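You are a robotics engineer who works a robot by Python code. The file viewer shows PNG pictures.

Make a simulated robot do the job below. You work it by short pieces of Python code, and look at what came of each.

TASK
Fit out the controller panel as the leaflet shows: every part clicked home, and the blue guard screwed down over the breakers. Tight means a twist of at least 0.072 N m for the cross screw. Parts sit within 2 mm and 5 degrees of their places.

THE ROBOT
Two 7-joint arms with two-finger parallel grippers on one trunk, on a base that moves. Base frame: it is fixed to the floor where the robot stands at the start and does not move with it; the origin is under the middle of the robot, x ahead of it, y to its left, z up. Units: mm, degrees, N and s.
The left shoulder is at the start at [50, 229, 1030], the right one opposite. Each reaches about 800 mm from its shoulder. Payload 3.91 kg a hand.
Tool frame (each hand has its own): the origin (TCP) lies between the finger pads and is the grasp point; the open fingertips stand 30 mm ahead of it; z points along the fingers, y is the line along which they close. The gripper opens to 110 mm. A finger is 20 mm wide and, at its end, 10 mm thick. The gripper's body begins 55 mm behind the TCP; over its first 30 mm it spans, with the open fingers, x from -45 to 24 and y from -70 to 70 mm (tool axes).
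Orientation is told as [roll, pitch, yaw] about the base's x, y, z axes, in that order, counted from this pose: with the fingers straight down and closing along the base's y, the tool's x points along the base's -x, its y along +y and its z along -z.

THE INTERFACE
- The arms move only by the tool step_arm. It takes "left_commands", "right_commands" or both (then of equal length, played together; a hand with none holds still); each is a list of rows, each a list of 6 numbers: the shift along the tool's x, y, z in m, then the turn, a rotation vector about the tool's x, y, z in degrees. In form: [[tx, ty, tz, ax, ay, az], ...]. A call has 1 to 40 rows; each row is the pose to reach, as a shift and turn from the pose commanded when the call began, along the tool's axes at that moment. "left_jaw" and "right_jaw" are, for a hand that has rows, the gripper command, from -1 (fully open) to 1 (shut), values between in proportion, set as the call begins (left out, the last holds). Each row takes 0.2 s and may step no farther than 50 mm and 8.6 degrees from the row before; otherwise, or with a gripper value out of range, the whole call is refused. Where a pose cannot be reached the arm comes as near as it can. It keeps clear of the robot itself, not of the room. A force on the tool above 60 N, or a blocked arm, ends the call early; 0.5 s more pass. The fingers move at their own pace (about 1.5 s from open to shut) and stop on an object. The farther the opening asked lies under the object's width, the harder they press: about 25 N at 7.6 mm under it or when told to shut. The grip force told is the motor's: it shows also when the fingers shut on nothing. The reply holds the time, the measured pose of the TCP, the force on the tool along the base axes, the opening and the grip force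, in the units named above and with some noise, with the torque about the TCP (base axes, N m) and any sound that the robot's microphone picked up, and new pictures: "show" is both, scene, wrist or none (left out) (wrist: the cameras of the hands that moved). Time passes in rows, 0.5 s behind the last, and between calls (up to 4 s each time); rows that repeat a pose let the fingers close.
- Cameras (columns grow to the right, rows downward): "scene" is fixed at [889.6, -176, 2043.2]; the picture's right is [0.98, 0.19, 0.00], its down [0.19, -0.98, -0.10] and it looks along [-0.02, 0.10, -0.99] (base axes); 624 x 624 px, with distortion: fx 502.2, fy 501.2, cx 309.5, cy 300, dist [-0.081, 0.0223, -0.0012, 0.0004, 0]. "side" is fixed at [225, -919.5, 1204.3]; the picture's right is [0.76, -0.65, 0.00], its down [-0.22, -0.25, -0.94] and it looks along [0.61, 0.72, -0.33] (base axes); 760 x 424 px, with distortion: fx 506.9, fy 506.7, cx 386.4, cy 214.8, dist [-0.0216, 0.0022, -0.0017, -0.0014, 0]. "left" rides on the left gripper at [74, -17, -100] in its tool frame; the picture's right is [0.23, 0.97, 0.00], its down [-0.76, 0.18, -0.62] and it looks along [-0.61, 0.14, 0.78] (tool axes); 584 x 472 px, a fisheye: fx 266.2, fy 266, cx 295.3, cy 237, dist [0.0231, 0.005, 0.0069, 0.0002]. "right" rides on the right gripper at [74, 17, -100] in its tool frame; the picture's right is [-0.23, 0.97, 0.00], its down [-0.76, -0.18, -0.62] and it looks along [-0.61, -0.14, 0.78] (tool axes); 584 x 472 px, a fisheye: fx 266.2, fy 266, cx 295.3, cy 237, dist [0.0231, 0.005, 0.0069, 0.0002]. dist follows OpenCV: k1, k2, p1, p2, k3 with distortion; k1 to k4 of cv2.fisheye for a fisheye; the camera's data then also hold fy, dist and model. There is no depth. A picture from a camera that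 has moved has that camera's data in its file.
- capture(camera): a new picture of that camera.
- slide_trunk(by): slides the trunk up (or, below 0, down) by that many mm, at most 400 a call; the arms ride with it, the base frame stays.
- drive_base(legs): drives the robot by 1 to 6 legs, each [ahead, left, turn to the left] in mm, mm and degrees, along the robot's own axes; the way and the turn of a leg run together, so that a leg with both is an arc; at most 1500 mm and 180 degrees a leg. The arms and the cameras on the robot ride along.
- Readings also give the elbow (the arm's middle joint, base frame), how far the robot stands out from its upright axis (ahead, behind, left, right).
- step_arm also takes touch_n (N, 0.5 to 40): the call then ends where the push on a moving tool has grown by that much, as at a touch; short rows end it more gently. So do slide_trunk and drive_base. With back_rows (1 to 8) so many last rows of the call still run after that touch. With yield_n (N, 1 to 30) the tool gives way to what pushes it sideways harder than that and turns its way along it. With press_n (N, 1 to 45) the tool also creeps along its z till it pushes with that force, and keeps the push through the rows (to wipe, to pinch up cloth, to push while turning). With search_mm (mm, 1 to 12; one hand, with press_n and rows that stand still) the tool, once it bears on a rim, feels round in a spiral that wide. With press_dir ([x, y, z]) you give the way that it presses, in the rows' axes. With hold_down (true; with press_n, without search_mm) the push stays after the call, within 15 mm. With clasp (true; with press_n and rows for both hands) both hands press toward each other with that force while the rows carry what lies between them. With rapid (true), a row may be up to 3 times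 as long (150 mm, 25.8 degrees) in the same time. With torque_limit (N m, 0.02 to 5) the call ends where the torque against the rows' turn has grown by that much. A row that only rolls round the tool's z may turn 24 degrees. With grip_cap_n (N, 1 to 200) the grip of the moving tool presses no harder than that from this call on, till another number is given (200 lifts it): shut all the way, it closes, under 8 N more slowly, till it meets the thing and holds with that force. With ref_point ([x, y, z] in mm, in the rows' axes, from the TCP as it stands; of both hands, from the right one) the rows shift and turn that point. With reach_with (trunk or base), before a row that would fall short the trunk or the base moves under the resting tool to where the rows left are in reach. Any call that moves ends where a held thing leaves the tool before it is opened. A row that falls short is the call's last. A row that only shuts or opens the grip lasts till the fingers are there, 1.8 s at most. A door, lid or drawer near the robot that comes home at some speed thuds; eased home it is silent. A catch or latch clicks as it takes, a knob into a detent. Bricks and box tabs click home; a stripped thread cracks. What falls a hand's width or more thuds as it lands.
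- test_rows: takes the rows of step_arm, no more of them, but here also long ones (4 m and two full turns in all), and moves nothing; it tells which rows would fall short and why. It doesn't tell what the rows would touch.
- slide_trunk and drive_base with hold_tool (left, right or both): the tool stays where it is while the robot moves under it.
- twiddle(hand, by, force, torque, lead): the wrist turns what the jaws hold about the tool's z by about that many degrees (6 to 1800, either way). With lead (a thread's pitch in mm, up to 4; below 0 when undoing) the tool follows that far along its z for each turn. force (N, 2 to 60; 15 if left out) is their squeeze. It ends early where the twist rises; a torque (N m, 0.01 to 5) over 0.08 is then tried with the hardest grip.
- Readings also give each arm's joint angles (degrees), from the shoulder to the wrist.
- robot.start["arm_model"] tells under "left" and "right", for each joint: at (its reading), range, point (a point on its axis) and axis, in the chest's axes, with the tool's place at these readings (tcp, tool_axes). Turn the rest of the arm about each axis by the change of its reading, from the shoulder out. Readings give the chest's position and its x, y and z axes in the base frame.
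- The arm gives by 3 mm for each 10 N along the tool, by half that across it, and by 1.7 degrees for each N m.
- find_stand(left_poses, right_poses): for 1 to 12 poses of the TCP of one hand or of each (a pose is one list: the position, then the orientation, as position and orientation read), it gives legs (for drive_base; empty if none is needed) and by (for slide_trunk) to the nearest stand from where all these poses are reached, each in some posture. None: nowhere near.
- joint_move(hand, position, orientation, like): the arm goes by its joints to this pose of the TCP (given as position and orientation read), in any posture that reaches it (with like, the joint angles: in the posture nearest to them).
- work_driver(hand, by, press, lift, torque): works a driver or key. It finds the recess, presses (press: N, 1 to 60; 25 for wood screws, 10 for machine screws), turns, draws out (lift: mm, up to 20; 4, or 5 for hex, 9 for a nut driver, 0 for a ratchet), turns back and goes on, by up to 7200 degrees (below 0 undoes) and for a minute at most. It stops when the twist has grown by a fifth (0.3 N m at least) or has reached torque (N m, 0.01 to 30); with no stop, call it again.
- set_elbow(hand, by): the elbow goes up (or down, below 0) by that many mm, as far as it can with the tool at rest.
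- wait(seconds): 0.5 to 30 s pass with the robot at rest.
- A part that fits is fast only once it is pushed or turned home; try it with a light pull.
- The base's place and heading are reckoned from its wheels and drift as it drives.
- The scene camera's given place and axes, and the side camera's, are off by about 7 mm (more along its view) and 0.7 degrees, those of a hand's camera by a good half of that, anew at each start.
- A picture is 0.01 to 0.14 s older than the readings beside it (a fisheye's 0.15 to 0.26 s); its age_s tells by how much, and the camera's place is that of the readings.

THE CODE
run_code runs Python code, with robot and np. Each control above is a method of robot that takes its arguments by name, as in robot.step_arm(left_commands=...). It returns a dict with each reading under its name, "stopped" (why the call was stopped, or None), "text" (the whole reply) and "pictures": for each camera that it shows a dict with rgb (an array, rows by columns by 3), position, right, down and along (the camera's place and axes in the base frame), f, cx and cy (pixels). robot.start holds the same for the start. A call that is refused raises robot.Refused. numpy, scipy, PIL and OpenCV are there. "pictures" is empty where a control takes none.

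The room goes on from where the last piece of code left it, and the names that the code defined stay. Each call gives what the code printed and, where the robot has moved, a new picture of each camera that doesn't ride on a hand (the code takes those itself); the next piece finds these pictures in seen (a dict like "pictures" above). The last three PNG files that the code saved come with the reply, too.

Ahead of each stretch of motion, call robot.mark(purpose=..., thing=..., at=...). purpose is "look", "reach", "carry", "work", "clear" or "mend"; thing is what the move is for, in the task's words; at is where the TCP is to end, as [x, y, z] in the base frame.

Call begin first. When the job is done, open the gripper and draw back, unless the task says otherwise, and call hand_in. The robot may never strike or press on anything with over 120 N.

Request:
begin()

```text
The code runs in /workdir/runs/start0.
clock: 0.0
left_position: [351.4, 29.5, 1096.6]
left_orientation: [0.0, 0.0, 0.1]
left_wrist_force: [-0.3, 0.1, 0.2]
left_torque: [0.02, -0.01, 0.0]
left_grip_width: 110.1
left_gripper_force: 0.1
left_joint angles: [112.1, 16.1, -67.1, 94.7, -64.0, 115.2, -91.1]
left_elbow: [326.3, 294.5, 1148.9]
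right_position: [386.6, -284.4, 1091.4]
right_orientation: [0.0, 0.1, 0.0]
right_wrist_force: [-0.4, 0.7, -0.3]
right_torque: [0.01, 0.0, 0.02]
right_grip_width: 110.0
right_gripper_force: 0.2
right_joint angles: [128.1, 56.4, -91.8, 99.7, 117.6, -115.2, 49.2]
right_elbow: [199.3, -474.1, 1145.9]
trunk travel left (down, up): [-250.0, 253.0]
robot x, y, heading: [-4.8, -2.3, -0.2]
stands out: [435.0, 295.0, 362.0, 539.0]
chest position: [0.4, 0.7, 1029.2]
chest axes: [[1.0, 0.0, 0.0], [0.0, 1.0, 0.0], [0.0, 0.0, 1.0]]
at 0 s; pictures: scene, side
```

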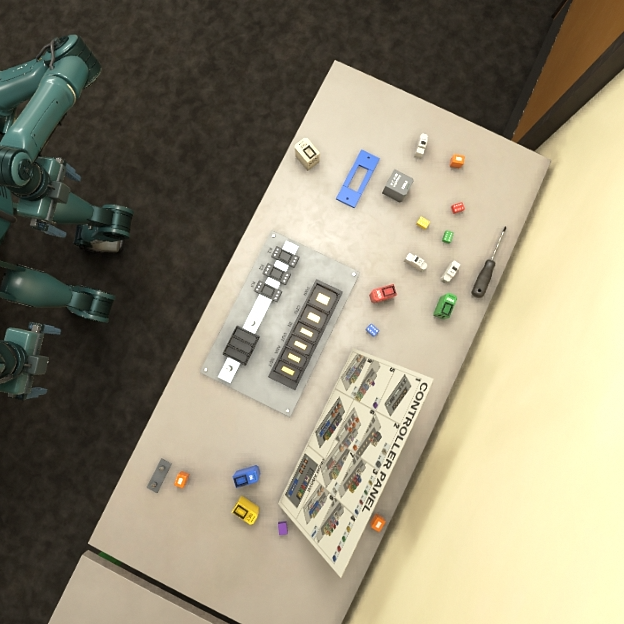

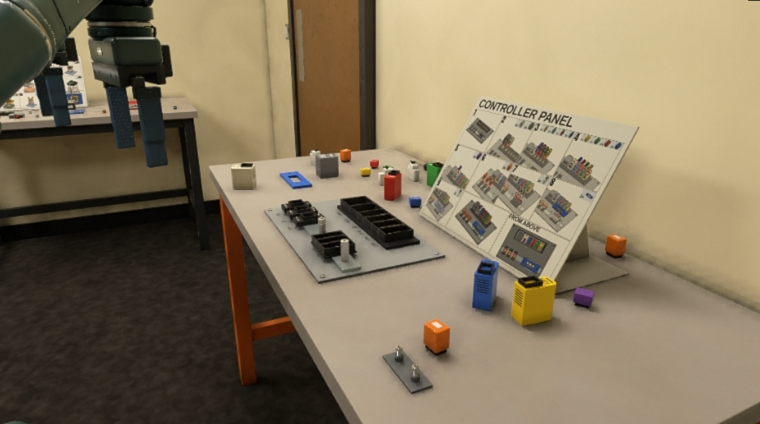

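```python
import numpy as np, cv2, os, json
from PIL import Image
print(os.getcwd(), os.listdir('.'))
s=robot.start
for k,v in s.items():
    if k not in('pictures','text'): print(k, v)
for c,p in s['pictures'].items():
    print(c,{k:(v if k!='rgb' else v.shape) for k,v in p.items()})
def crop(rgb,x0,y0,x1,y1,sc,name):
    im=cv2.resize(np.ascontiguousarray(rgb[y0:y1,x0:x1]),None,fx=sc,fy=sc,interpolation=cv2.INTER_CUBIC)
    Image.fromarray(im).save(name)
P=s['pictures']
crop(P['scene']['rgb'],270,340,440,590,5,'a.png')
crop(P['side']['rgb'],410,85,650,295,5,'b.png')
crop(P['scene']['rgb'],190,120,530,430,4,'c.png')
```

```text
/workdir/runs/start0 ['now.json', '.link', '.new', '.mark', '.shown', 'printed.txt', 'pics']
stopped None
clock 0.0
left_position [351.4, 29.5, 1096.6]
left_orientation [0.0, 0.0, 0.1]
left_wrist_force [-0.3, 0.1, 0.2]
left_torque [0.02, -0.01, 0.0]
left_grip_width 110.1
left_gripper_force 0.1
left_joint angles [112.1, 16.1, -67.1, 94.7, -64.0, 115.2, -91.1]
left_elbow [326.3, 294.5, 1148.9]
right_position [386.6, -284.4, 1091.4]
right_orientation [0.0, 0.1, 0.0]
right_wrist_force [-0.4, 0.7, -0.3]
right_torque [0.01, 0.0, 0.02]
right_grip_width 110.0
right_gripper_force 0.2
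right_joint angles [128.1, 56.4, -91.8, 99.7, 117.6, -115.2, 49.2]
right_elbow [199.3, -474.1, 1145.9]
trunk travel left (down, up) [-250.0, 253.0]
robot x, y, heading [-4.8, -2.3, -0.2]
stands out [435.0, 295.0, 362.0, 539.0]
chest position [0.4, 0.7, 1029.2]
chest axes [[1.0, 0.0, 0.0], [0.0, 1.0, 0.0], [0.0, 0.0, 1.0]]
arm_model {'left': {'at': [112.05, 16.11, -67.13, 94.69, -64.0, 115.16, -91.14], 'range': [[-66.0, 170.0], [-23.0, 147.0], [-147.0, 147.0], [2.0, 144.0], [-164.0, 164.0], [-115.0, 115.0], [-172.0, 172.0]], 'point': [[50.0, 164.6, 0.0], [50.0, 229.0, 0.0], [132.8, 254.8, 33.5], [327.9, 297.3, 121.0], [347.5, 214.5, 169.7], [351.1, 29.9, 256.4], [351.1, 29.9, 201.4]], 'axis': [[0.0, -1.0, 0.0], [-0.3755, 0.0, 0.9268], [-0.8904, -0.2775, -0.3607], [0.4459, -0.3734, -0.8135], [-0.0179, 0.9049, -0.4252], [0.9998, 0.0199, 0.0001], [-0.0001, 0.0, 1.0]], 'slides': [False, False, False, False, False, False, False], 'tcp': [351.2, 29.9, 66.4], 'tool_axes': [[-1.0, 0.0, -0.0001], [0.0, 1.0, 0.0], [0.0001, 0.0, -1.0]]}, 'right': {'at': [128.1, 56.44, -91.77, 99.68, 117.56, -115.16, 49.21], 'range': [[-66.0, 170.0], [-23.0, 147.0], [-147.0, 147.0], [2.0, 144.0], [-164.0, 164.0], [-115.0, 115.0], [-172.0, 172.0]], 'point': [[50.0, -164.6, 0.0], [50.0, -229.0, 0.0], [90.5, -306.5, 31.7], [198.4, -476.3, 115.5], [266.0, -425.1, 164.7], [386.7, -285.4, 251.5], [386.7, -285.4, 196.5]], 'axis': [[0.0, -1.0, 0.0], [0.617, 0.0, -0.787], [0.4351, -0.8333, 0.3411], [-0.5964, 0.0171, 0.8025], [0.5918, 0.6848, 0.4253], [0.7567, -0.6538, -0.0002], [-0.0002, 0.0002, -1.0]], 'slides': [False, False, False, False, False, False, False], 'tcp': [386.7, -285.4, 61.5], 'tool_axes': [[-1.0, 0.0007, 0.0002], [0.0007, 1.0, 0.0002], [-0.0002, 0.0002, -1.0]]}}
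scene {'position': array([ 889.6, -176. , 2043.2]), 'right': array([0.9816, 0.1911, 0.    ]), 'down': array([ 0.1901, -0.9762, -0.1045]), 'along': array([-0.02  ,  0.1026, -0.9945]), 'f': 502.2, 'cx': 309.5, 'cy': 300.0, 'fy': 501.2, 'dist': array([-0.081 ,  0.0223, -0.0012,  0.0004,  0.    ]), 'model': 'radial', 'age_s': 0.065, 'rgb': (624, 624, 3)}
right {'position': array([ 314.4, -267.8, 1191.3]), 'right': array([2.267e-01, 9.740e-01, 7.000e-04]), 'down': array([ 0.762 , -0.1778,  0.6226]), 'along': array([ 0.6066, -0.1407, -0.7825]), 'f': 266.2, 'cx': 295.3, 'cy': 237.0, 'fy': 266.0, 'dist': array([0.0231, 0.005 , 0.0069, 0.0002]), 'model': 'fisheye', 'age_s': 0.172, 'rgb': (472, 584, 3)}
left {'position': array([ 278.4,   11.8, 1195.5]), 'right': array([-2.263e-01,  9.740e-01,  2.000e-04]), 'down': array([0.7619, 0.1768, 0.6231]), 'along': array([ 0.6069,  0.1412, -0.7822]), 'f': 266.2, 'cx': 295.3, 'cy': 237.0, 'fy': 266.0, 'dist': array([0.0231, 0.005 , 0.0069, 0.0002]), 'model': 'fisheye', 'age_s': 0.163, 'rgb': (472, 584, 3)}
side {'position': array([ 225. , -919.5, 1204.3]), 'right': array([ 0.7598, -0.6502,  0.    ]), 'down': array([-0.2177, -0.2544, -0.9423]), 'along': array([ 0.6127,  0.7159, -0.3348]), 'f': 506.9, 'cx': 386.4, 'cy': 214.8, 'fy': 506.7, 'dist': array([-0.0216,  0.0022, -0.0017, -0.0014,  0.    ]), 'model': 'radial', 'age_s': 0.079, 'rgb': (424, 760, 3)}
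at 0 s; pictures: a.png, b.png, c.png
```

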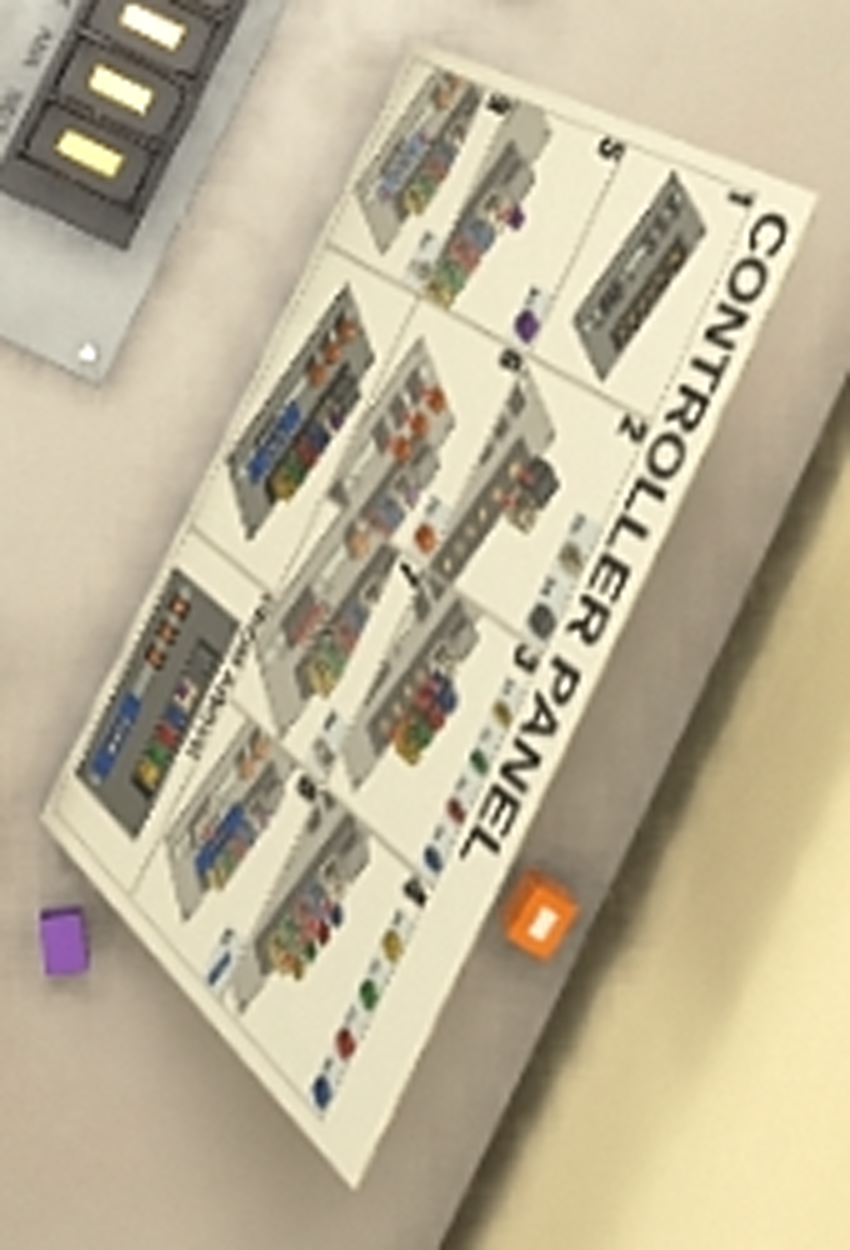

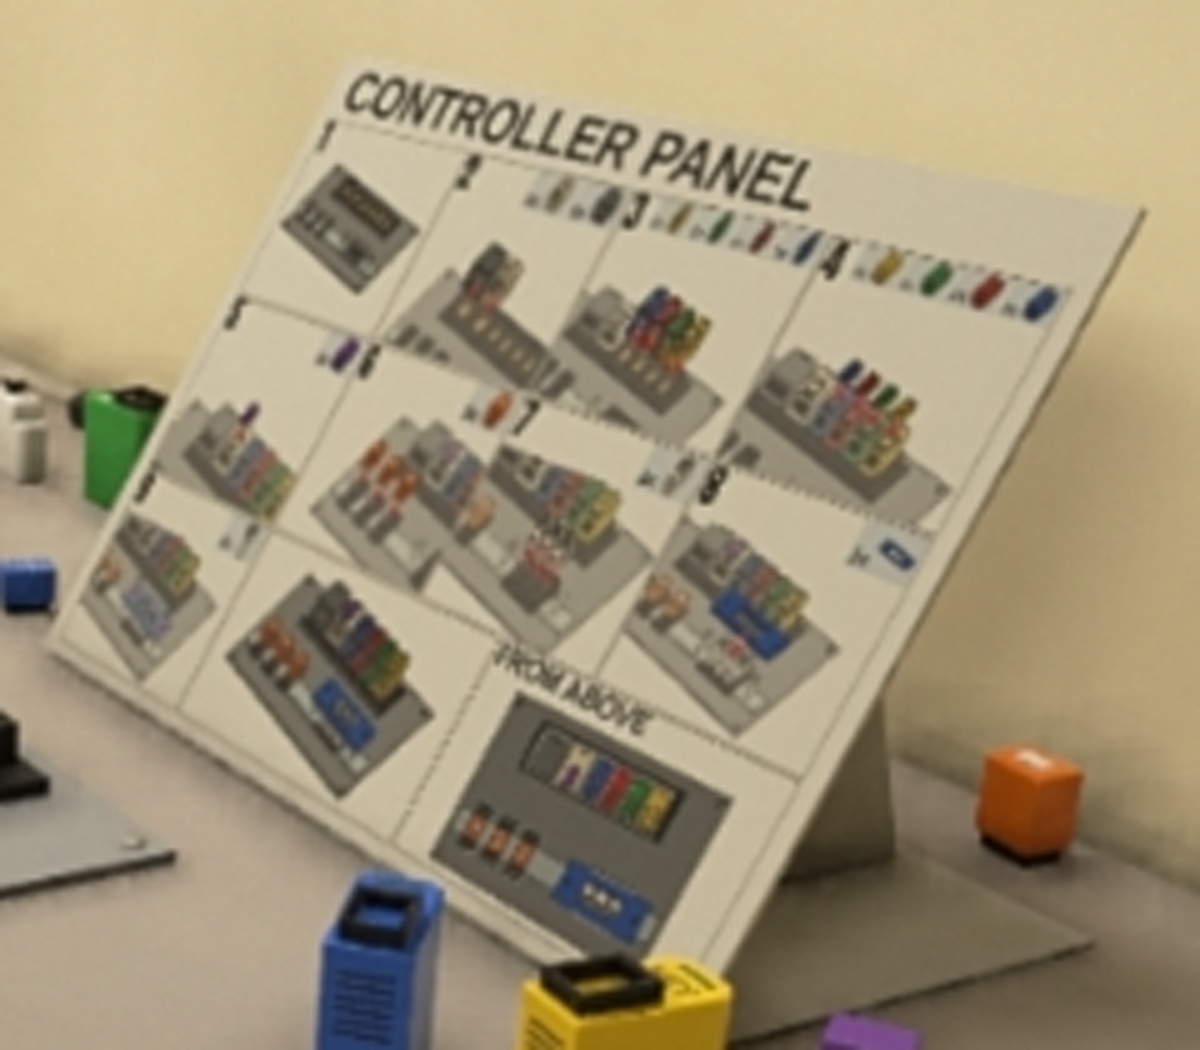

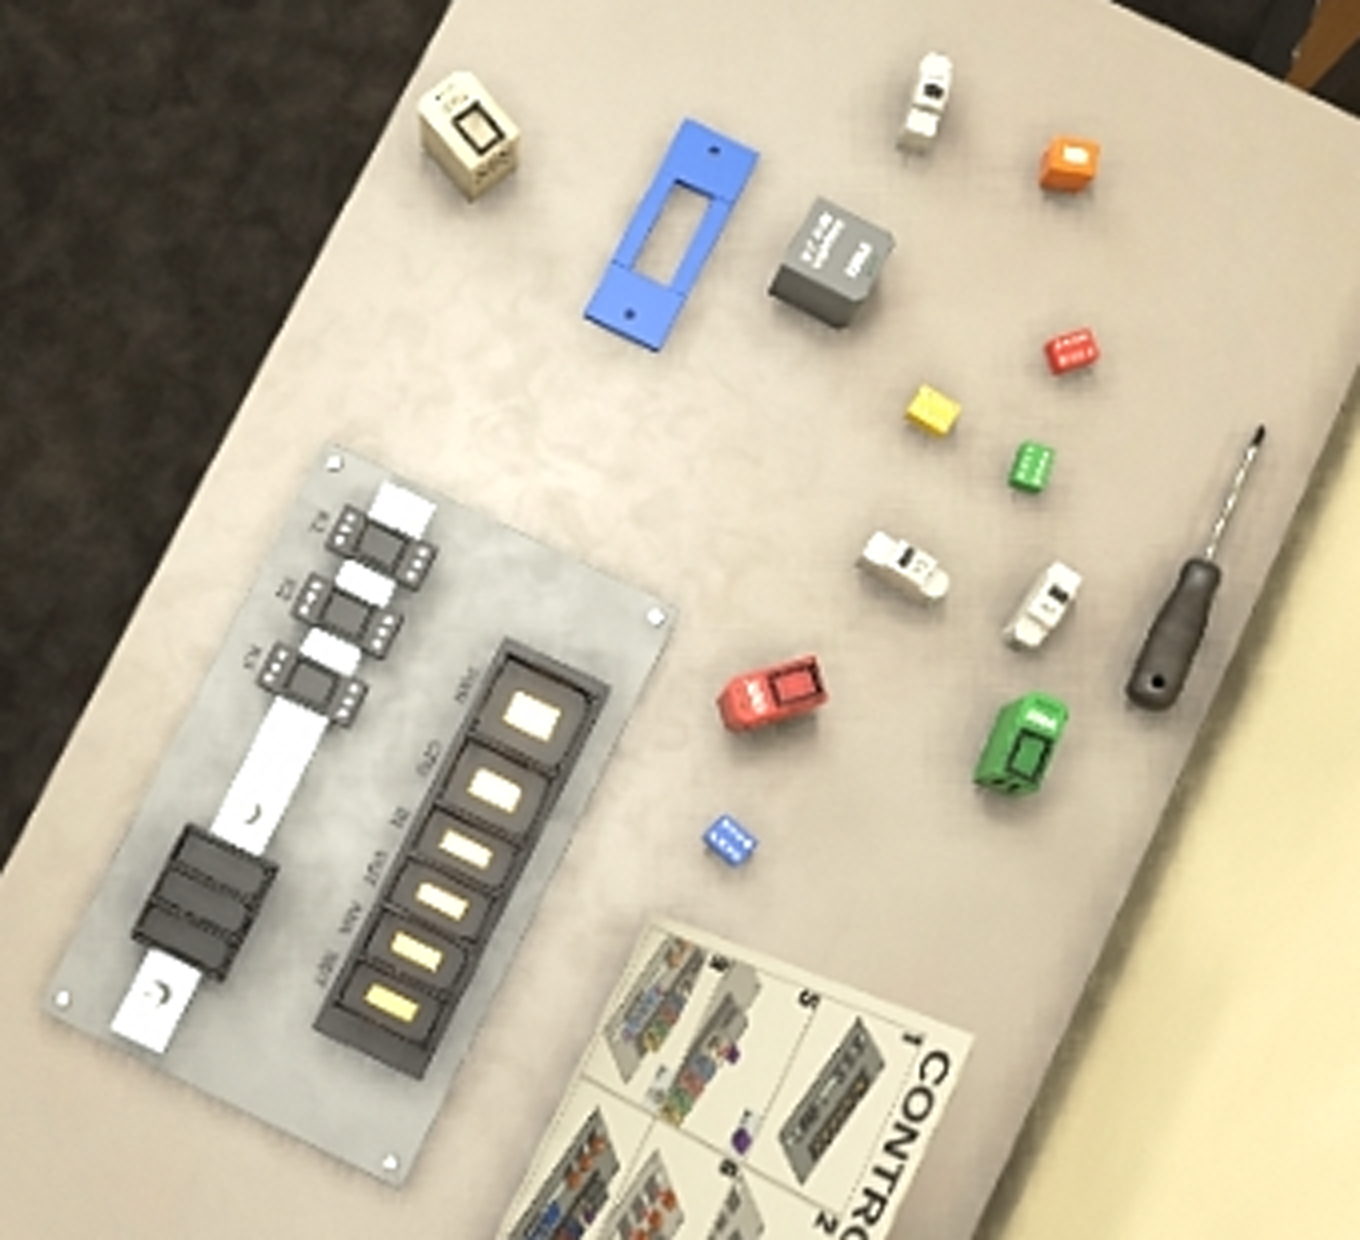

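```python
import time
from scipy.spatial.transform import Rotation as Rot
def cap(c,n=1):
    ps=[robot.capture(camera=c)['pictures'][c] for i in range(n)]
    p=dict(ps[-1]); 
    if n>1:
        p['rgb']=np.clip(np.mean([q['rgb'].astype(float) for q in ps],0)+.5,0,255).astype(np.uint8)
        for k in ('position','right','down','along'): p[k]=np.mean([q[k] for q in ps],0)
    return p
def Kof(p): return np.array([[p['f'],0,p['cx']],[0,p['fy'],p['cy']],[0,0,1.]])
def Rof(p):
    R=np.array([p['right'],p['down'],p['along']]).T
    u,_,vt=np.linalg.svd(R); return u@vt
def rays(p,uv):
    uv=np.array(uv,float).reshape(-1,1,2)
    if p['model']=='fisheye':
        x=(uv[:,0,0]-p['cx'])/p['f']; y=(uv[:,0,1]-p['cy'])/p['fy']
        td=np.hypot(x,y); t=td.copy(); k=p['dist']
        for i in range(12):
            t2=t*t
            f=t*(1+k[0]*t2+k[1]*t2**2+k[2]*t2**3+k[3]*t2**4)-td
            df=1+3*k[0]*t2+5*k[1]*t2**2+7*k[2]*t2**3+9*k[3]*t2**4
            t-=f/df
        s=np.sin(t)/np.maximum(td,1e-12)
        d=np.c_[x*s,y*s,np.cos(t)]
    else:
        n=cv2.undistortPoints(uv,Kof(p),np.array(p['dist'],float)).reshape(-1,2)
        d=np.c_[n,np.ones(len(n))]; d/=np.linalg.norm(d,axis=1)[:,None]
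    return d@Rof(p).T
def proj(p,X):
    X=np.array(X,float).reshape(-1,3); c=(X-p['position'])@Rof(p); k=p['dist']
    if p['model']=='fisheye':
        r=np.hypot(c[:,0],c[:,1]); t=np.arctan2(r,c[:,2]); t2=t*t
        td=t*(1+k[0]*t2+k[1]*t2**2+k[2]*t2**3+k[3]*t2**4); s=td/np.maximum(r,1e-12)
        return np.c_[p['f']*c[:,0]*s+p['cx'],p['fy']*c[:,1]*s+p['cy']]
    x=c[:,0]/c[:,2];y=c[:,1]/c[:,2];r2=x*x+y*y
    rad=1+k[0]*r2+k[1]*r2**2+k[4]*r2**3
    xd=x*rad+2*k[2]*x*y+k[3]*(r2+2*x*x); yd=y*rad+k[2]*(r2+2*y*y)+2*k[3]*x*y
    return np.c_[p['f']*xd+p['cx'],p['fy']*yd+p['cy']]
def onz(p,uv,z):
    d=rays(p,uv); t=(z-p['position'][2])/d[:,2]; return p['position']+d*t[:,None]
def tri(obs):
    A=np.zeros((3,3));b=np.zeros(3)
    for p,uv in obs:
        d=rays(p,uv)[0]; M=np.eye(3)-np.outer(d,d); A+=M; b+=M@p['position']
    X=np.linalg.solve(A,b)
    return X,[np.round(proj(p,X)[0]-uv,1) for p,uv in obs]
def gcrop(rgb,x0,y0,x1,y1,sc,name,step=10,pts=None):
    im=cv2.resize(np.ascontiguousarray(rgb[y0:y1,x0:x1]),None,fx=sc,fy=sc,interpolation=cv2.INTER_CUBIC)
    for x in range(-(-x0//step)*step,x1,step):
        X=int((x-x0+.5)*sc); cv2.line(im,(X,0),(X,8),(255,0,0),1); cv2.putText(im,str(x),(X-12,20),0,.38,(255,0,0),1)
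    for y in range(-(-y0//step)*step,y1,step):
        Y=int((y-y0+.5)*sc); cv2.line(im,(0,Y),(8,Y),(255,0,0),1); cv2.putText(im,str(y),(10,Y+4),0,.38,(255,0,0),1)
    if pts is not None:
        for u,v in pts: cv2.drawMarker(im,(int((u-x0+.5)*sc),int((v-y0+.5)*sc)),(255,0,255),0,8,1)
    Image.fromarray(im).save(name)
np.set_printoptions(precision=2,suppress=True,linewidth=170)
t=time.time()
SC0=cap('scene',10); SD0=cap('side',10); L0=cap('left',3); R0=cap('right',3)
print(time.time()-t, robot.capture(camera='side')['clock'] if 'clock' in robot.capture(camera='side') else robot.capture(camera='side').keys())
gcrop(SD0['rgb'],220,130,460,300,6,'a.png',20)
gcrop(SD0['rgb'],370,240,640,410,5,'b.png',20)
Image.fromarray(np.vstack([cv2.resize(L0['rgb'],None,fx=1.5,fy=1.5),cv2.resize(R0['rgb'],None,fx=1.5,fy=1.5)])).save('c.png')
```

```text
20.180795192718506 dict_keys(['stopped', 'text', 'taken', 'pictures'])
at 0 s; pictures: a.png, b.png, c.png
```

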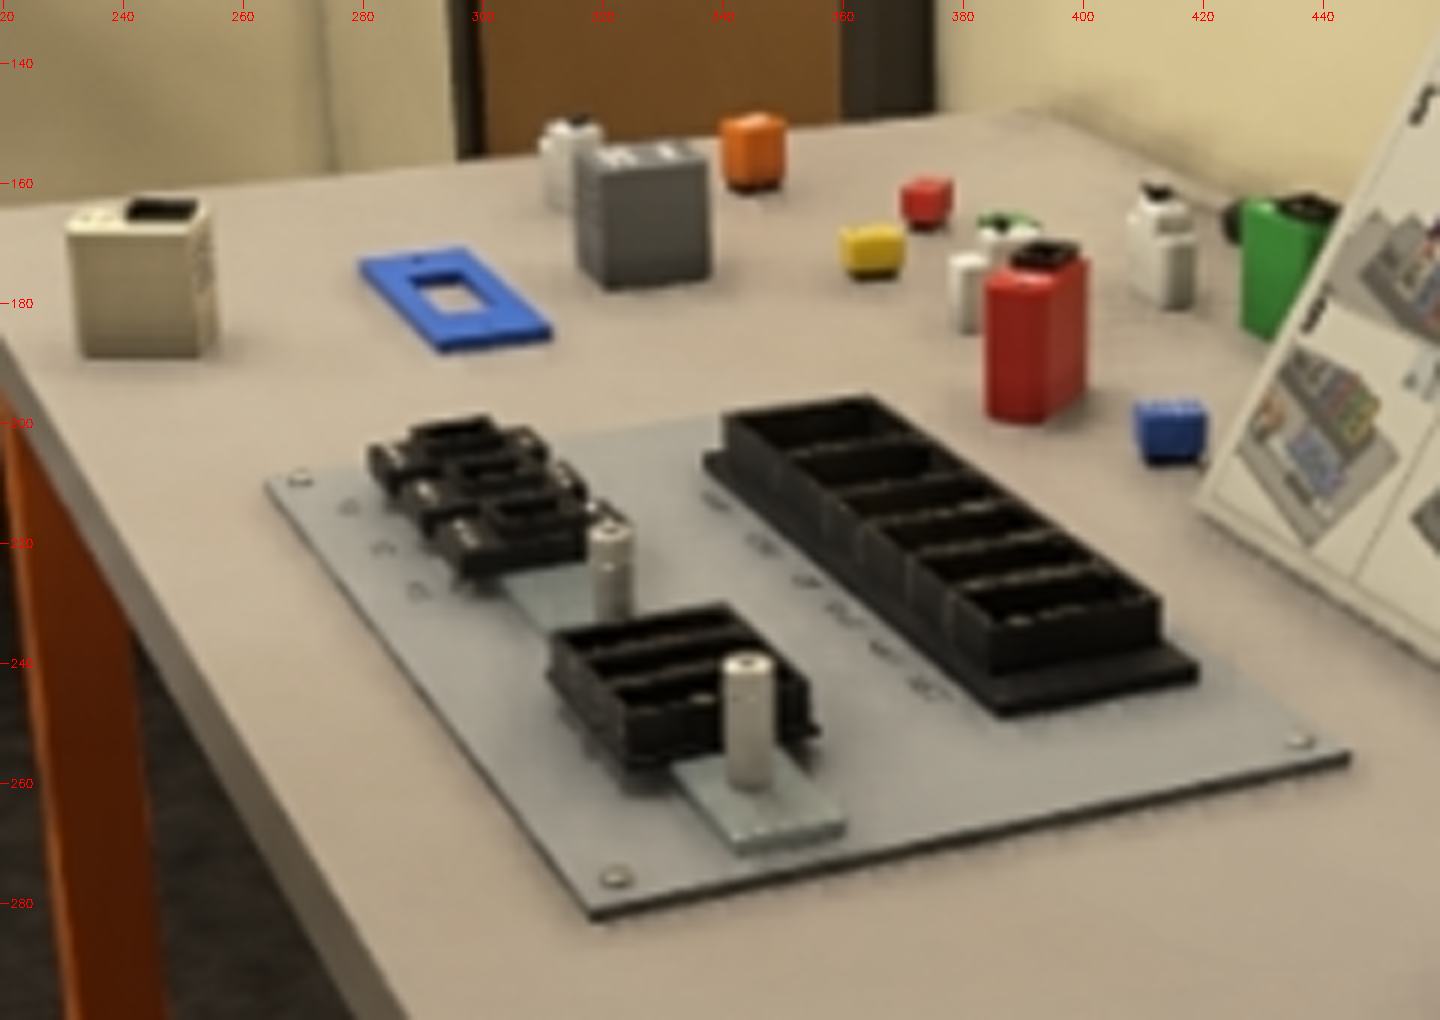

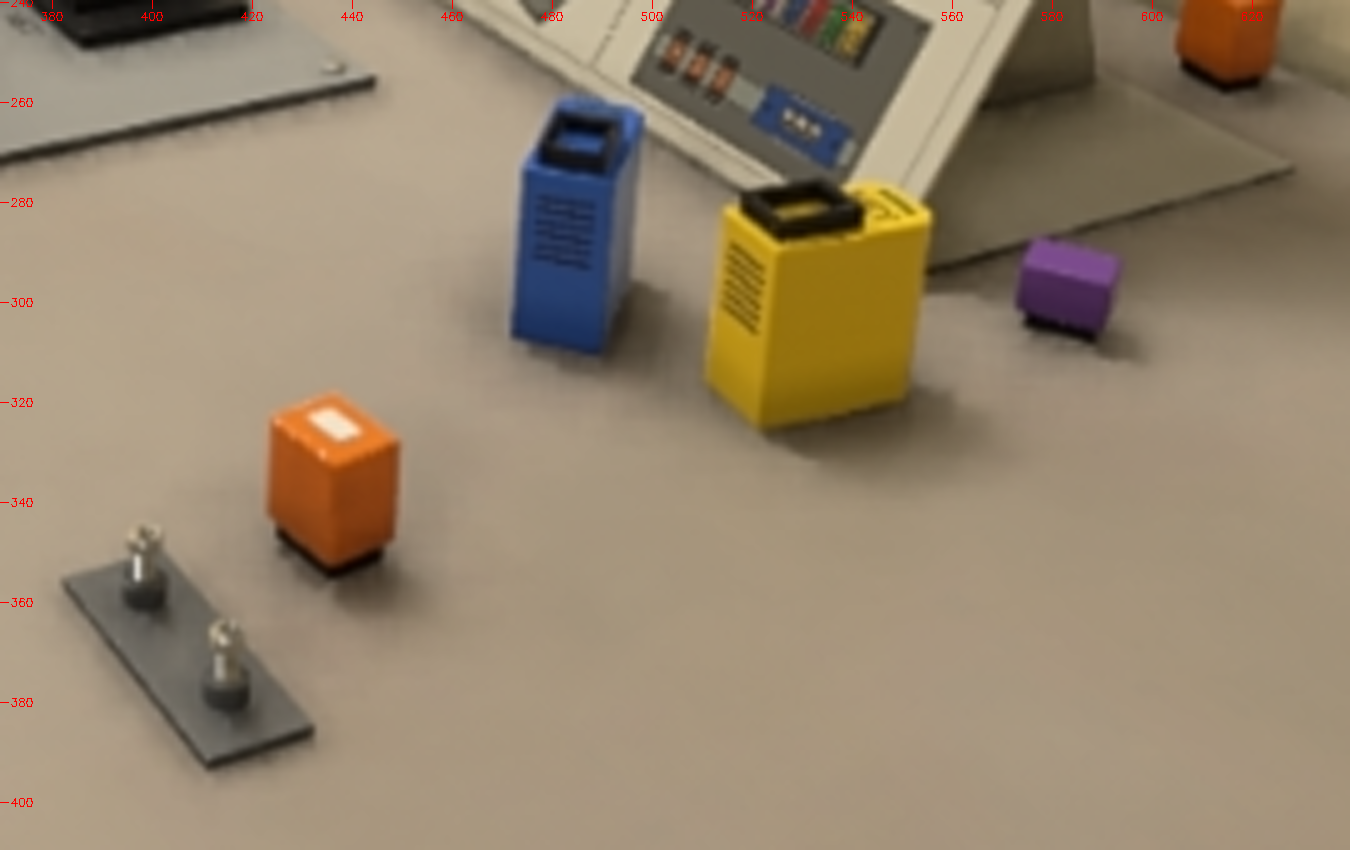

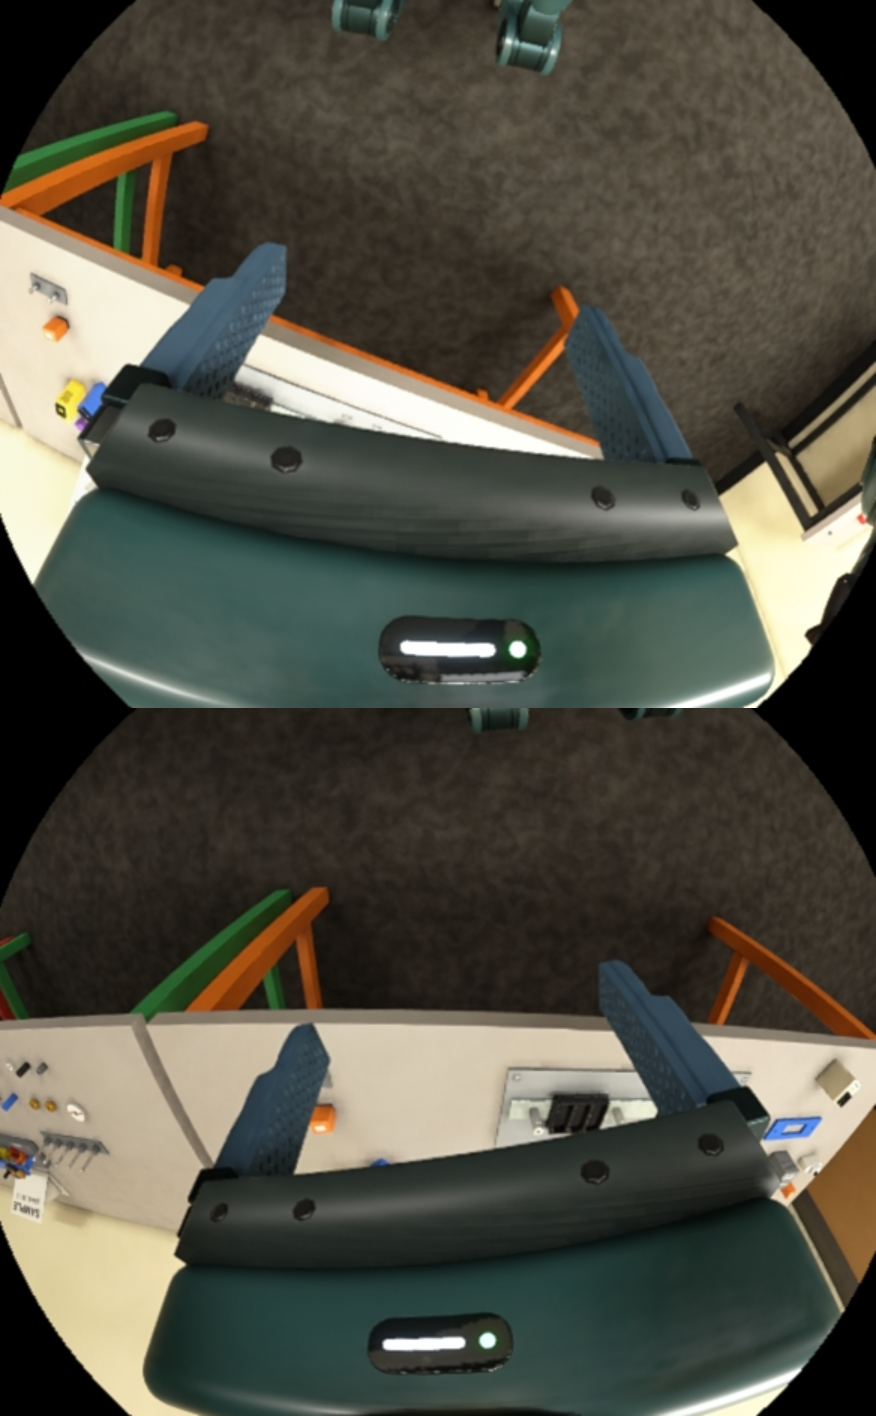

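```python
gcrop(SC0['rgb'],195,225,365,420,7,'a.png',10)
gcrop(SC0['rgb'],285,125,515,345,6,'b.png',10)
gcrop(SC0['rgb'],135,445,395,545,6,'c.png',10)
```

```text
at 0 s; pictures: a.png, b.png, c.png
```

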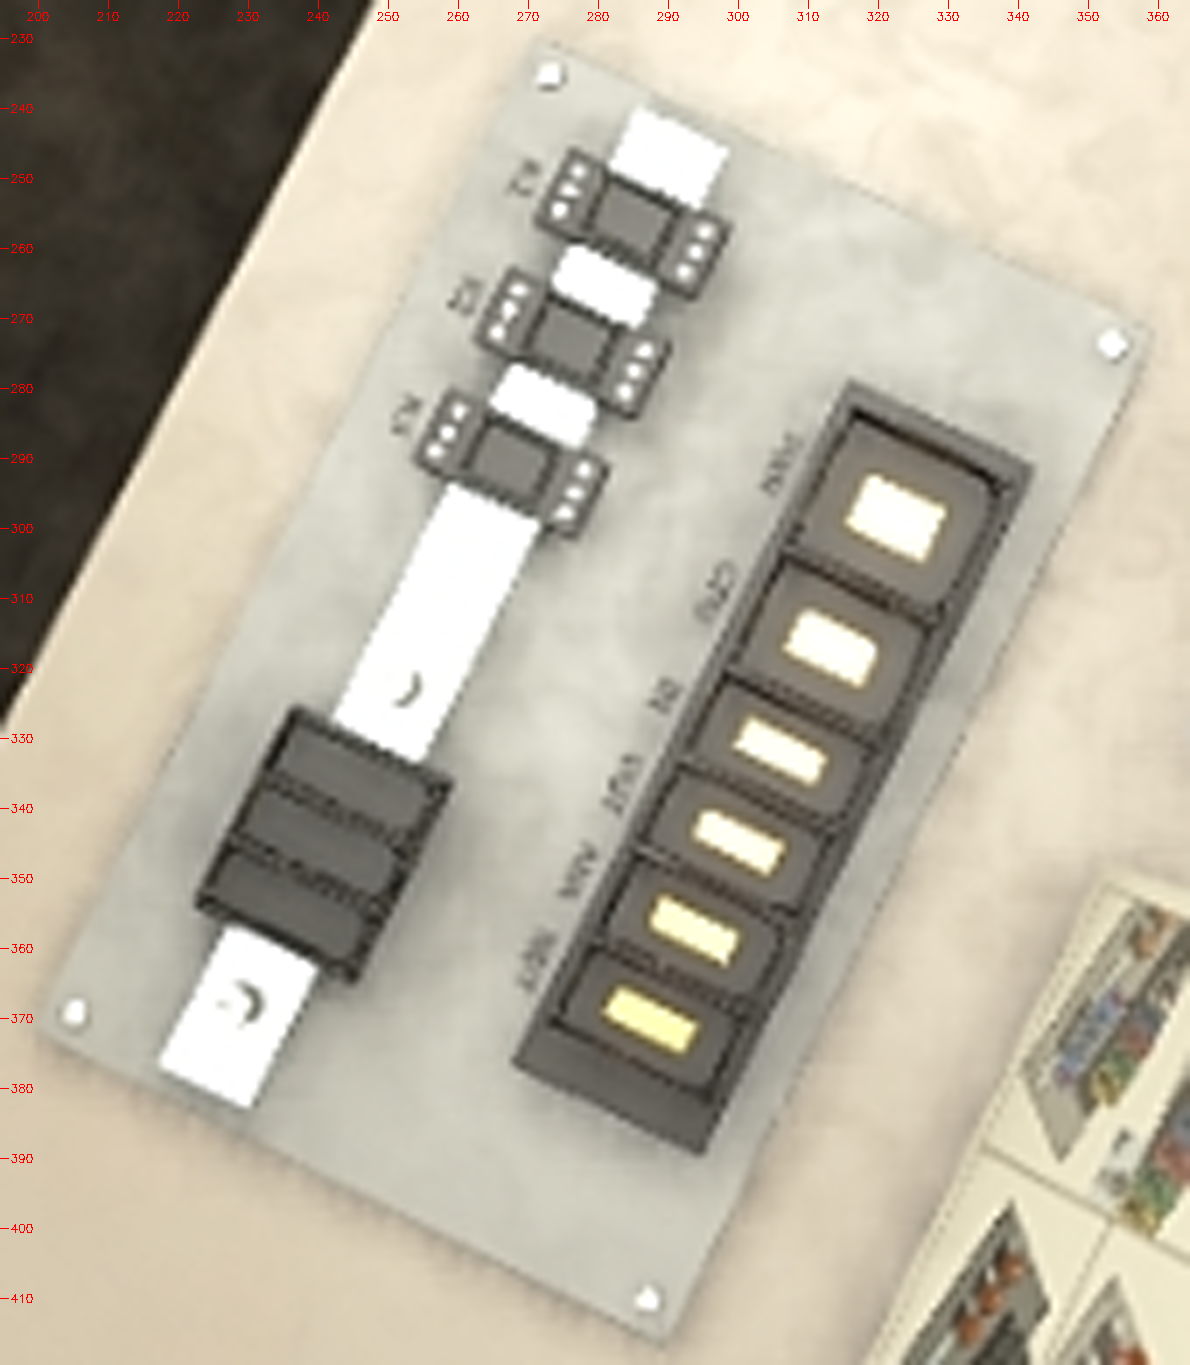

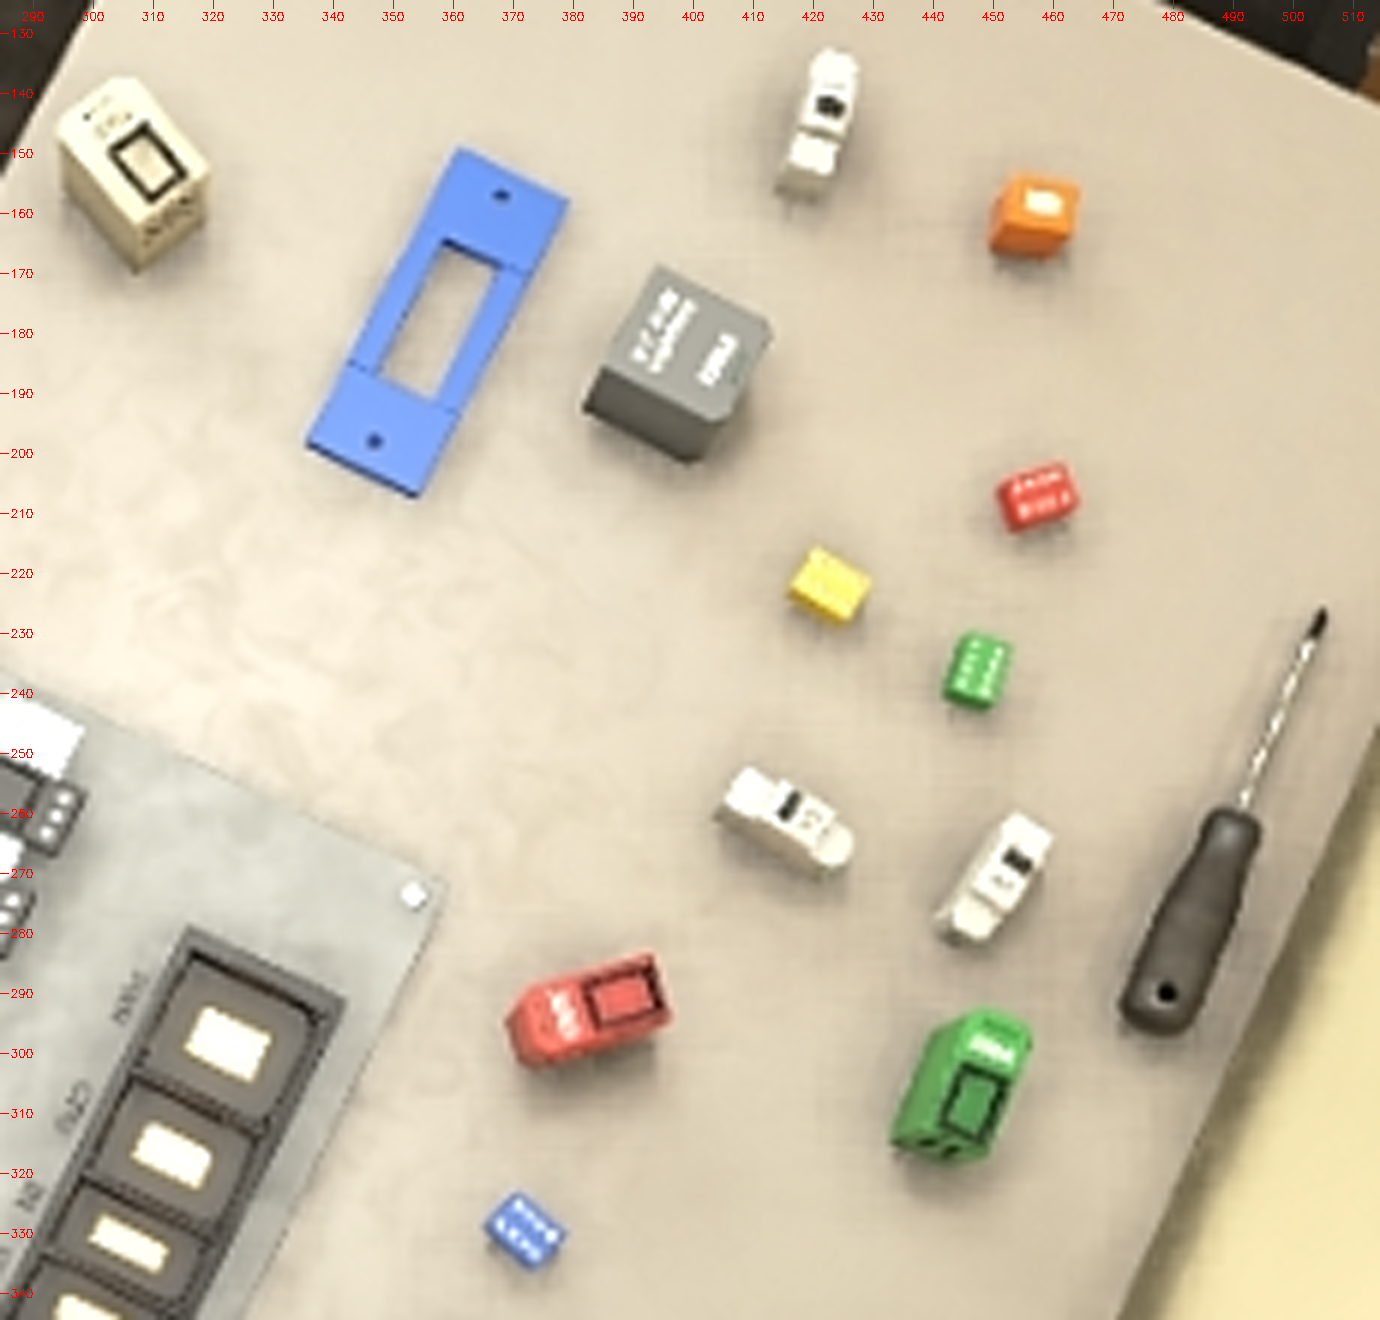

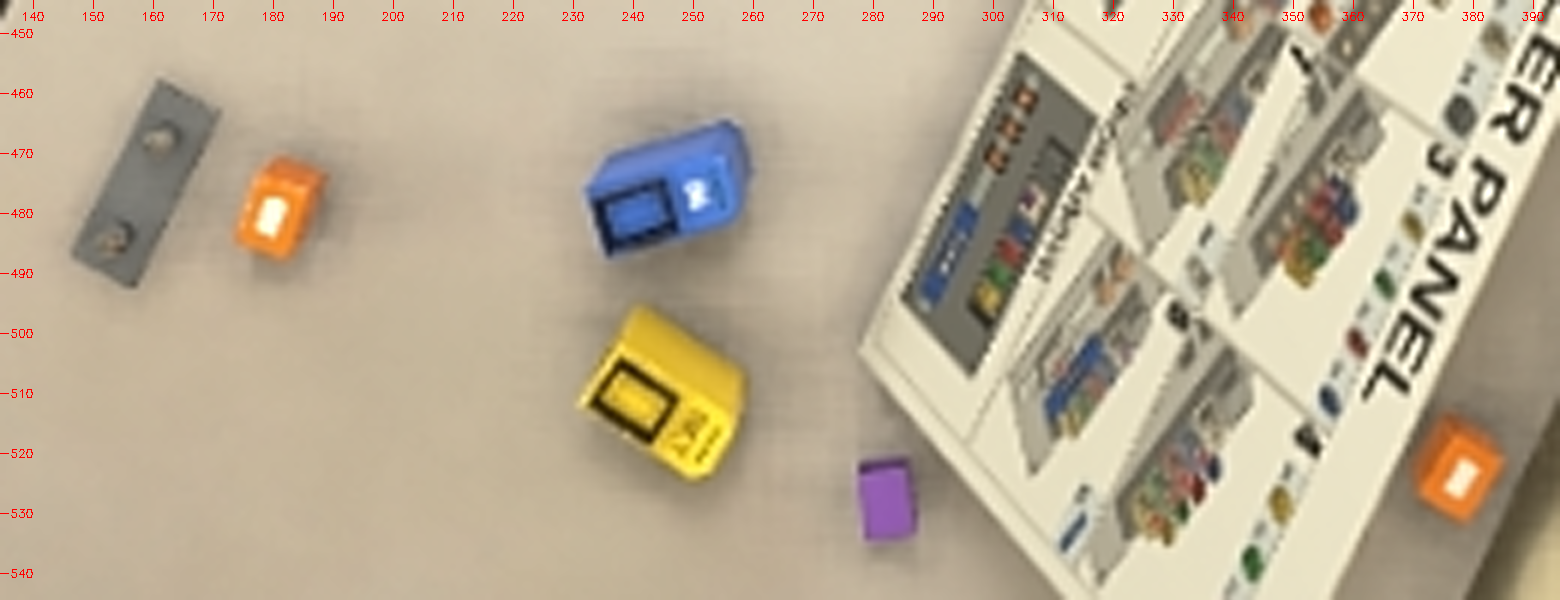

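```python
def cv_(x0,y0,sc): return lambda X,Y: np.array([x0+X/sc-.5,y0+Y/sc-.5])
sa=cv_(195,225,7); sb=cv_(285,125,6); sc_=cv_(135,445,6)
da=cv_(220,130,6); db=cv_(370,240,5)
pairs={'A':(sa(549,75),da(300,478)),'C':(sa(75,1012),da(616,877)),'D':(sa(648,1298),da(1299,740)),
'post2':(sa(222,1005),da(748,663)),'post1':(sa(395,688),da(611,528)),
'bpNETfront':(sa(512,1062),da(1003,712)),'bpNETback':(sa(703,1155),da(1197,668)),
'guard1':(sb(305,440),da(442,347)),'guard2':(sb(418,493),da(552,333)),'guard3':(sb(459,148),da(360,259)),'guard4':(sb(570,201),da(466,248)),
'cpu_sock':(sb(148,162),da(162,208)),'red_sock':(sb(622,995),da(1046,250)),'blue_plug':(sb(527,1230),da(1171,406)),
'relay1top':(sb(1043,203),da(756,118)),
'relay2top':(sc_(270,216),db(334,424)),'relay3top':(sc_(1462,479),np.array([410+1037/5-.5,85+760/5-.5])),
'blue_sock':(sc_(636,215),db(583,133)),'yel_sock':(sc_(634,401),db(803,198)),'purple':(sc_(889,506),db(1072,255)),
'holder1':(sc_(70,255),db(208,767)),'holder2':(sc_(133,291),db(313,731)),'holder3':(sc_(161,77),db(62,580)),
'screw1':(sc_(158,141),db(143,535)),'screw2':(sc_(112,242),db(226,630)),
'tablecorner':(np.array([335,61.]),np.array([208.5,165.])),
'leafTL':(np.array([270+818/5-.5,340+193/5-.5]),np.array([410+352/5-.5,85+57/5-.5])),
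'leafTR':(np.array([270+355/5-.5,340+1190/5-.5]),np.array([410+1143/5-.5,85+208/5-.5])),
'leafBL':(np.array([270+412/5-.5,340+48/5-.5]),np.array([410+47/5-.5,85+645/5-.5])),
}
T0={}
for k,(a,b) in pairs.items():
    X,r=tri([(SC0,a),(SD0,b)]); T0[k]=X; print(k,X,r)
for a,b in (('A','C'),('C','D')):
    d=T0[b]-T0[a]; print(a,b,np.linalg.norm(d),np.degrees(np.arctan2(d[1],d[0])))
```

```text
A [741.95  93.19 824.58] [array([-1.1, -1.1]), array([1.7, 0.2])]
C [ 646.94 -262.81  819.95] [array([-0.6, -0.7]), array([1.3, 0.1])]
D [ 861.86 -320.52  819.94] [array([-0.4, -0.5]), array([ 0.8, -0. ])]
post2 [ 704.39 -247.96  865.27] [array([-0.4, -0.5]), array([0.9, 0.1])]
post1 [ 737.75 -131.36  867.05] [array([-1.3, -1.3]), array([2.2, 0.2])]
bpNETfront [ 800.34 -250.24  823.63] [array([-0.4, -0.5]), array([0.8, 0. ])]
bpNETback [ 870.17 -267.7   825.39] [array([-0.7, -0.9]), array([ 1.4, -0. ])]
guard1 [876.88 216.73 823.57] [array([-0.8, -0.8]), array([1.1, 0.1])]
guard2 [926.67 203.95 823.39] [array([-1. , -1.1]), array([1.4, 0.2])]
guard3 [915.72 354.07 828.94] [array([-1.3, -1.3]), array([1.6, 0.2])]
guard4 [965.91 340.21 828.75] [array([-1.3, -1.3]), array([1.6, 0.2])]
cpu_sock [792.45 300.15 883.69] [array([-1.4, -1.3]), array([1.8, 0.4])]
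red_sock [1040.67    2.23  882.8 ] [array([-0.5, -0.6]), array([0.7, 0. ])]
blue_plug [1025.16  -91.5   840.46] [array([-0.6, -0.8]), array([ 1., -0.])]
relay1top [1156.59  363.23  862.85] [array([-0.8, -0.9]), array([1. , 0.1])]
relay2top [ 647.37 -527.99  849.8 ] [array([-0.3, -0.5]), array([ 1.1, -0. ])]
relay3top [1121.64 -536.7   850.64] [array([-0.2, -0.5]), array([ 0.7, -0.1])]
blue_sock [ 790.26 -491.69  876.14] [array([-0.2, -0.4]), array([ 0.7, -0. ])]
yel_sock [ 803.42 -560.54  876.28] [array([-0.1, -0.3]), array([ 0.6, -0.1])]
purple [ 905.93 -593.38  835.55] [array([-0.3, -0.7]), array([ 1.2, -0.2])]
holder1 [ 562.92 -571.34  812.01] [array([-0.3, -0.5]), array([1.3, 0. ])]
holder2 [ 590.71 -579.22  812.62] [array([-0.5, -0.8]), array([ 1.9, -0. ])]
holder3 [ 584.4  -493.63  812.26] [array([-0.5, -0.6]), array([1.5, 0. ])]
screw1 [ 593.76 -513.68  832.2 ] [array([-0.3, -0.5]), array([1.1, 0. ])]
screw2 [ 583.34 -556.04  831.91] [array([-0.5, -0.7]), array([ 1.7, -0. ])]
tablecorner [803.01 584.64 825.02] [array([-2.4, -2.1]), array([2.7, 0.6])]
leafTL [1132.07 -179.59 1076.18] [array([0.1, 0.2]), array([-0.2,  0. ])]
leafTR [1027.63 -581.02 1072.78] [array([-0.1, -0.2]), array([ 0.3, -0.1])]
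leafBL [ 986.93 -146.37  822.74] [array([-0.6, -0.9]), array([ 1.1, -0. ])]
A C 368.48190530474415 -104.94296725977247
C D 222.5345569342476 -15.032055390228066
at 0 s; pictures: none, as the robot has not moved
```

```python
def warp(p,O,ex,ey,w,h,s,interp=cv2.INTER_CUBIC):
    # O: top-left 3D point; ex, ey unit vectors; w,h in mm; s px/mm
    W,H=int(w*s),int(h*s)
    gx,gy=np.meshgrid((np.arange(W)+.5)/s,(np.arange(H)+.5)/s)
    X=np.array(O)+gx[...,None]*np.array(ex)+gy[...,None]*np.array(ey)
    uv=proj(p,X.reshape(-1,3)).reshape(H,W,2).astype(np.float32)
    return cv2.remap(p['rgb'],uv[...,0],uv[...,1],interp)
ex=T0['leafTR']-T0['leafTL']; w=np.linalg.norm(ex); ex/=w
ey=T0['leafBL']-T0['leafTL']; h=np.linalg.norm(ey); ey/=h
print(w,h,ex,ey)
def sharp(im,s=3,a=1.0):
    b=cv2.GaussianBlur(im,(0,0),s); return cv2.addWeighted(im,1+a,b,-a,0)
Image.fromarray(sharp(warp(SD0,T0['leafTL'],ex,ey,w,h,3.5),5)).save('a.png')
Image.fromarray(sharp(warp(SC0,T0['leafTL'],ex,ey,w,h,3.5),5)).save('b.png')
a=np.radians(-15); EU=np.array([np.cos(a),np.sin(a),0]); EV=np.array([-np.sin(a),np.cos(a),0]); EZ=np.array([0,0,1.])
def uv2(u,v,z): return EU*u+EV*v+EZ*z
def toP(X): X=np.array(X,float); return np.stack([X@EU,X@EV,X[...,2]],-1)
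im=warp(SC0,uv2(1400,900,815),-EV,-EU,1500,1300,1.0)
for v in range(900,-600,-100):
    cv2.line(im,(900-v,0),(900-v,10),(255,0,0)); cv2.putText(im,str(v),(900-v-10,24),0,.45,(255,0,0))
for u in range(1400,100,-100):
    cv2.line(im,(0,1400-u),(10,1400-u),(255,0,0)); cv2.putText(im,str(u),(12,1400-u+4),0,.45,(255,0,0))
Image.fromarray(im).save('c.png')
for k,X in T0.items(): print(k,toP(X))
print(onz(SC0,[[131,222],[113,305]],150), onz(SC0,[[122,243]],70))
```

```text
414.80490925031074 293.9430363666785 [-0.25 -0.97 -0.01] [-0.49  0.11 -0.86]
A [692.55 282.04 824.58]
C [692.92 -86.41 819.95]
D [915.45 -86.53 819.94]
post2 [744.57 -57.21 865.27]
post1 [746.61  64.06 867.05]
bpNETfront [837.83 -34.57 823.63]
bpNETback [909.81 -33.37 825.39]
guard1 [790.9  436.3  823.57]
guard2 [842.3  436.84 823.39]
guard3 [792.88 579.01 828.94]
guard4 [844.94 578.61 828.75]
cpu_sock [687.76 495.03 883.69]
red_sock [1004.64  271.5   882.8 ]
blue_plug [1013.91  176.95  840.46]
relay1top [1023.17  650.2   862.85]
relay2top [ 761.97 -342.45  849.8 ]
relay3top [1222.33 -228.11  850.64]
blue_sock [ 890.59 -270.4   876.14]
yel_sock [ 921.13 -333.5   876.28]
purple [1028.64 -338.69  835.55]
holder1 [ 691.62 -406.18  812.01]
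holder2 [ 720.5  -406.6   812.62]
holder3 [ 692.25 -325.56  812.26]
screw1 [ 706.48 -342.5   832.2 ]
screw2 [ 707.38 -386.12  831.91]
tablecorner [624.33 772.55 825.02]
leafTL [1139.98  119.53 1076.18]
leafTR [1142.99 -295.25 1072.78]
leafBL [991.18 114.06 822.74]
[[ 109.5   186.72  150.  ]
 [ 115.61 -144.06  150.  ]] [[ 60.43 110.27  70.  ]]
at 0 s; pictures: a.png, b.png, c.png
```

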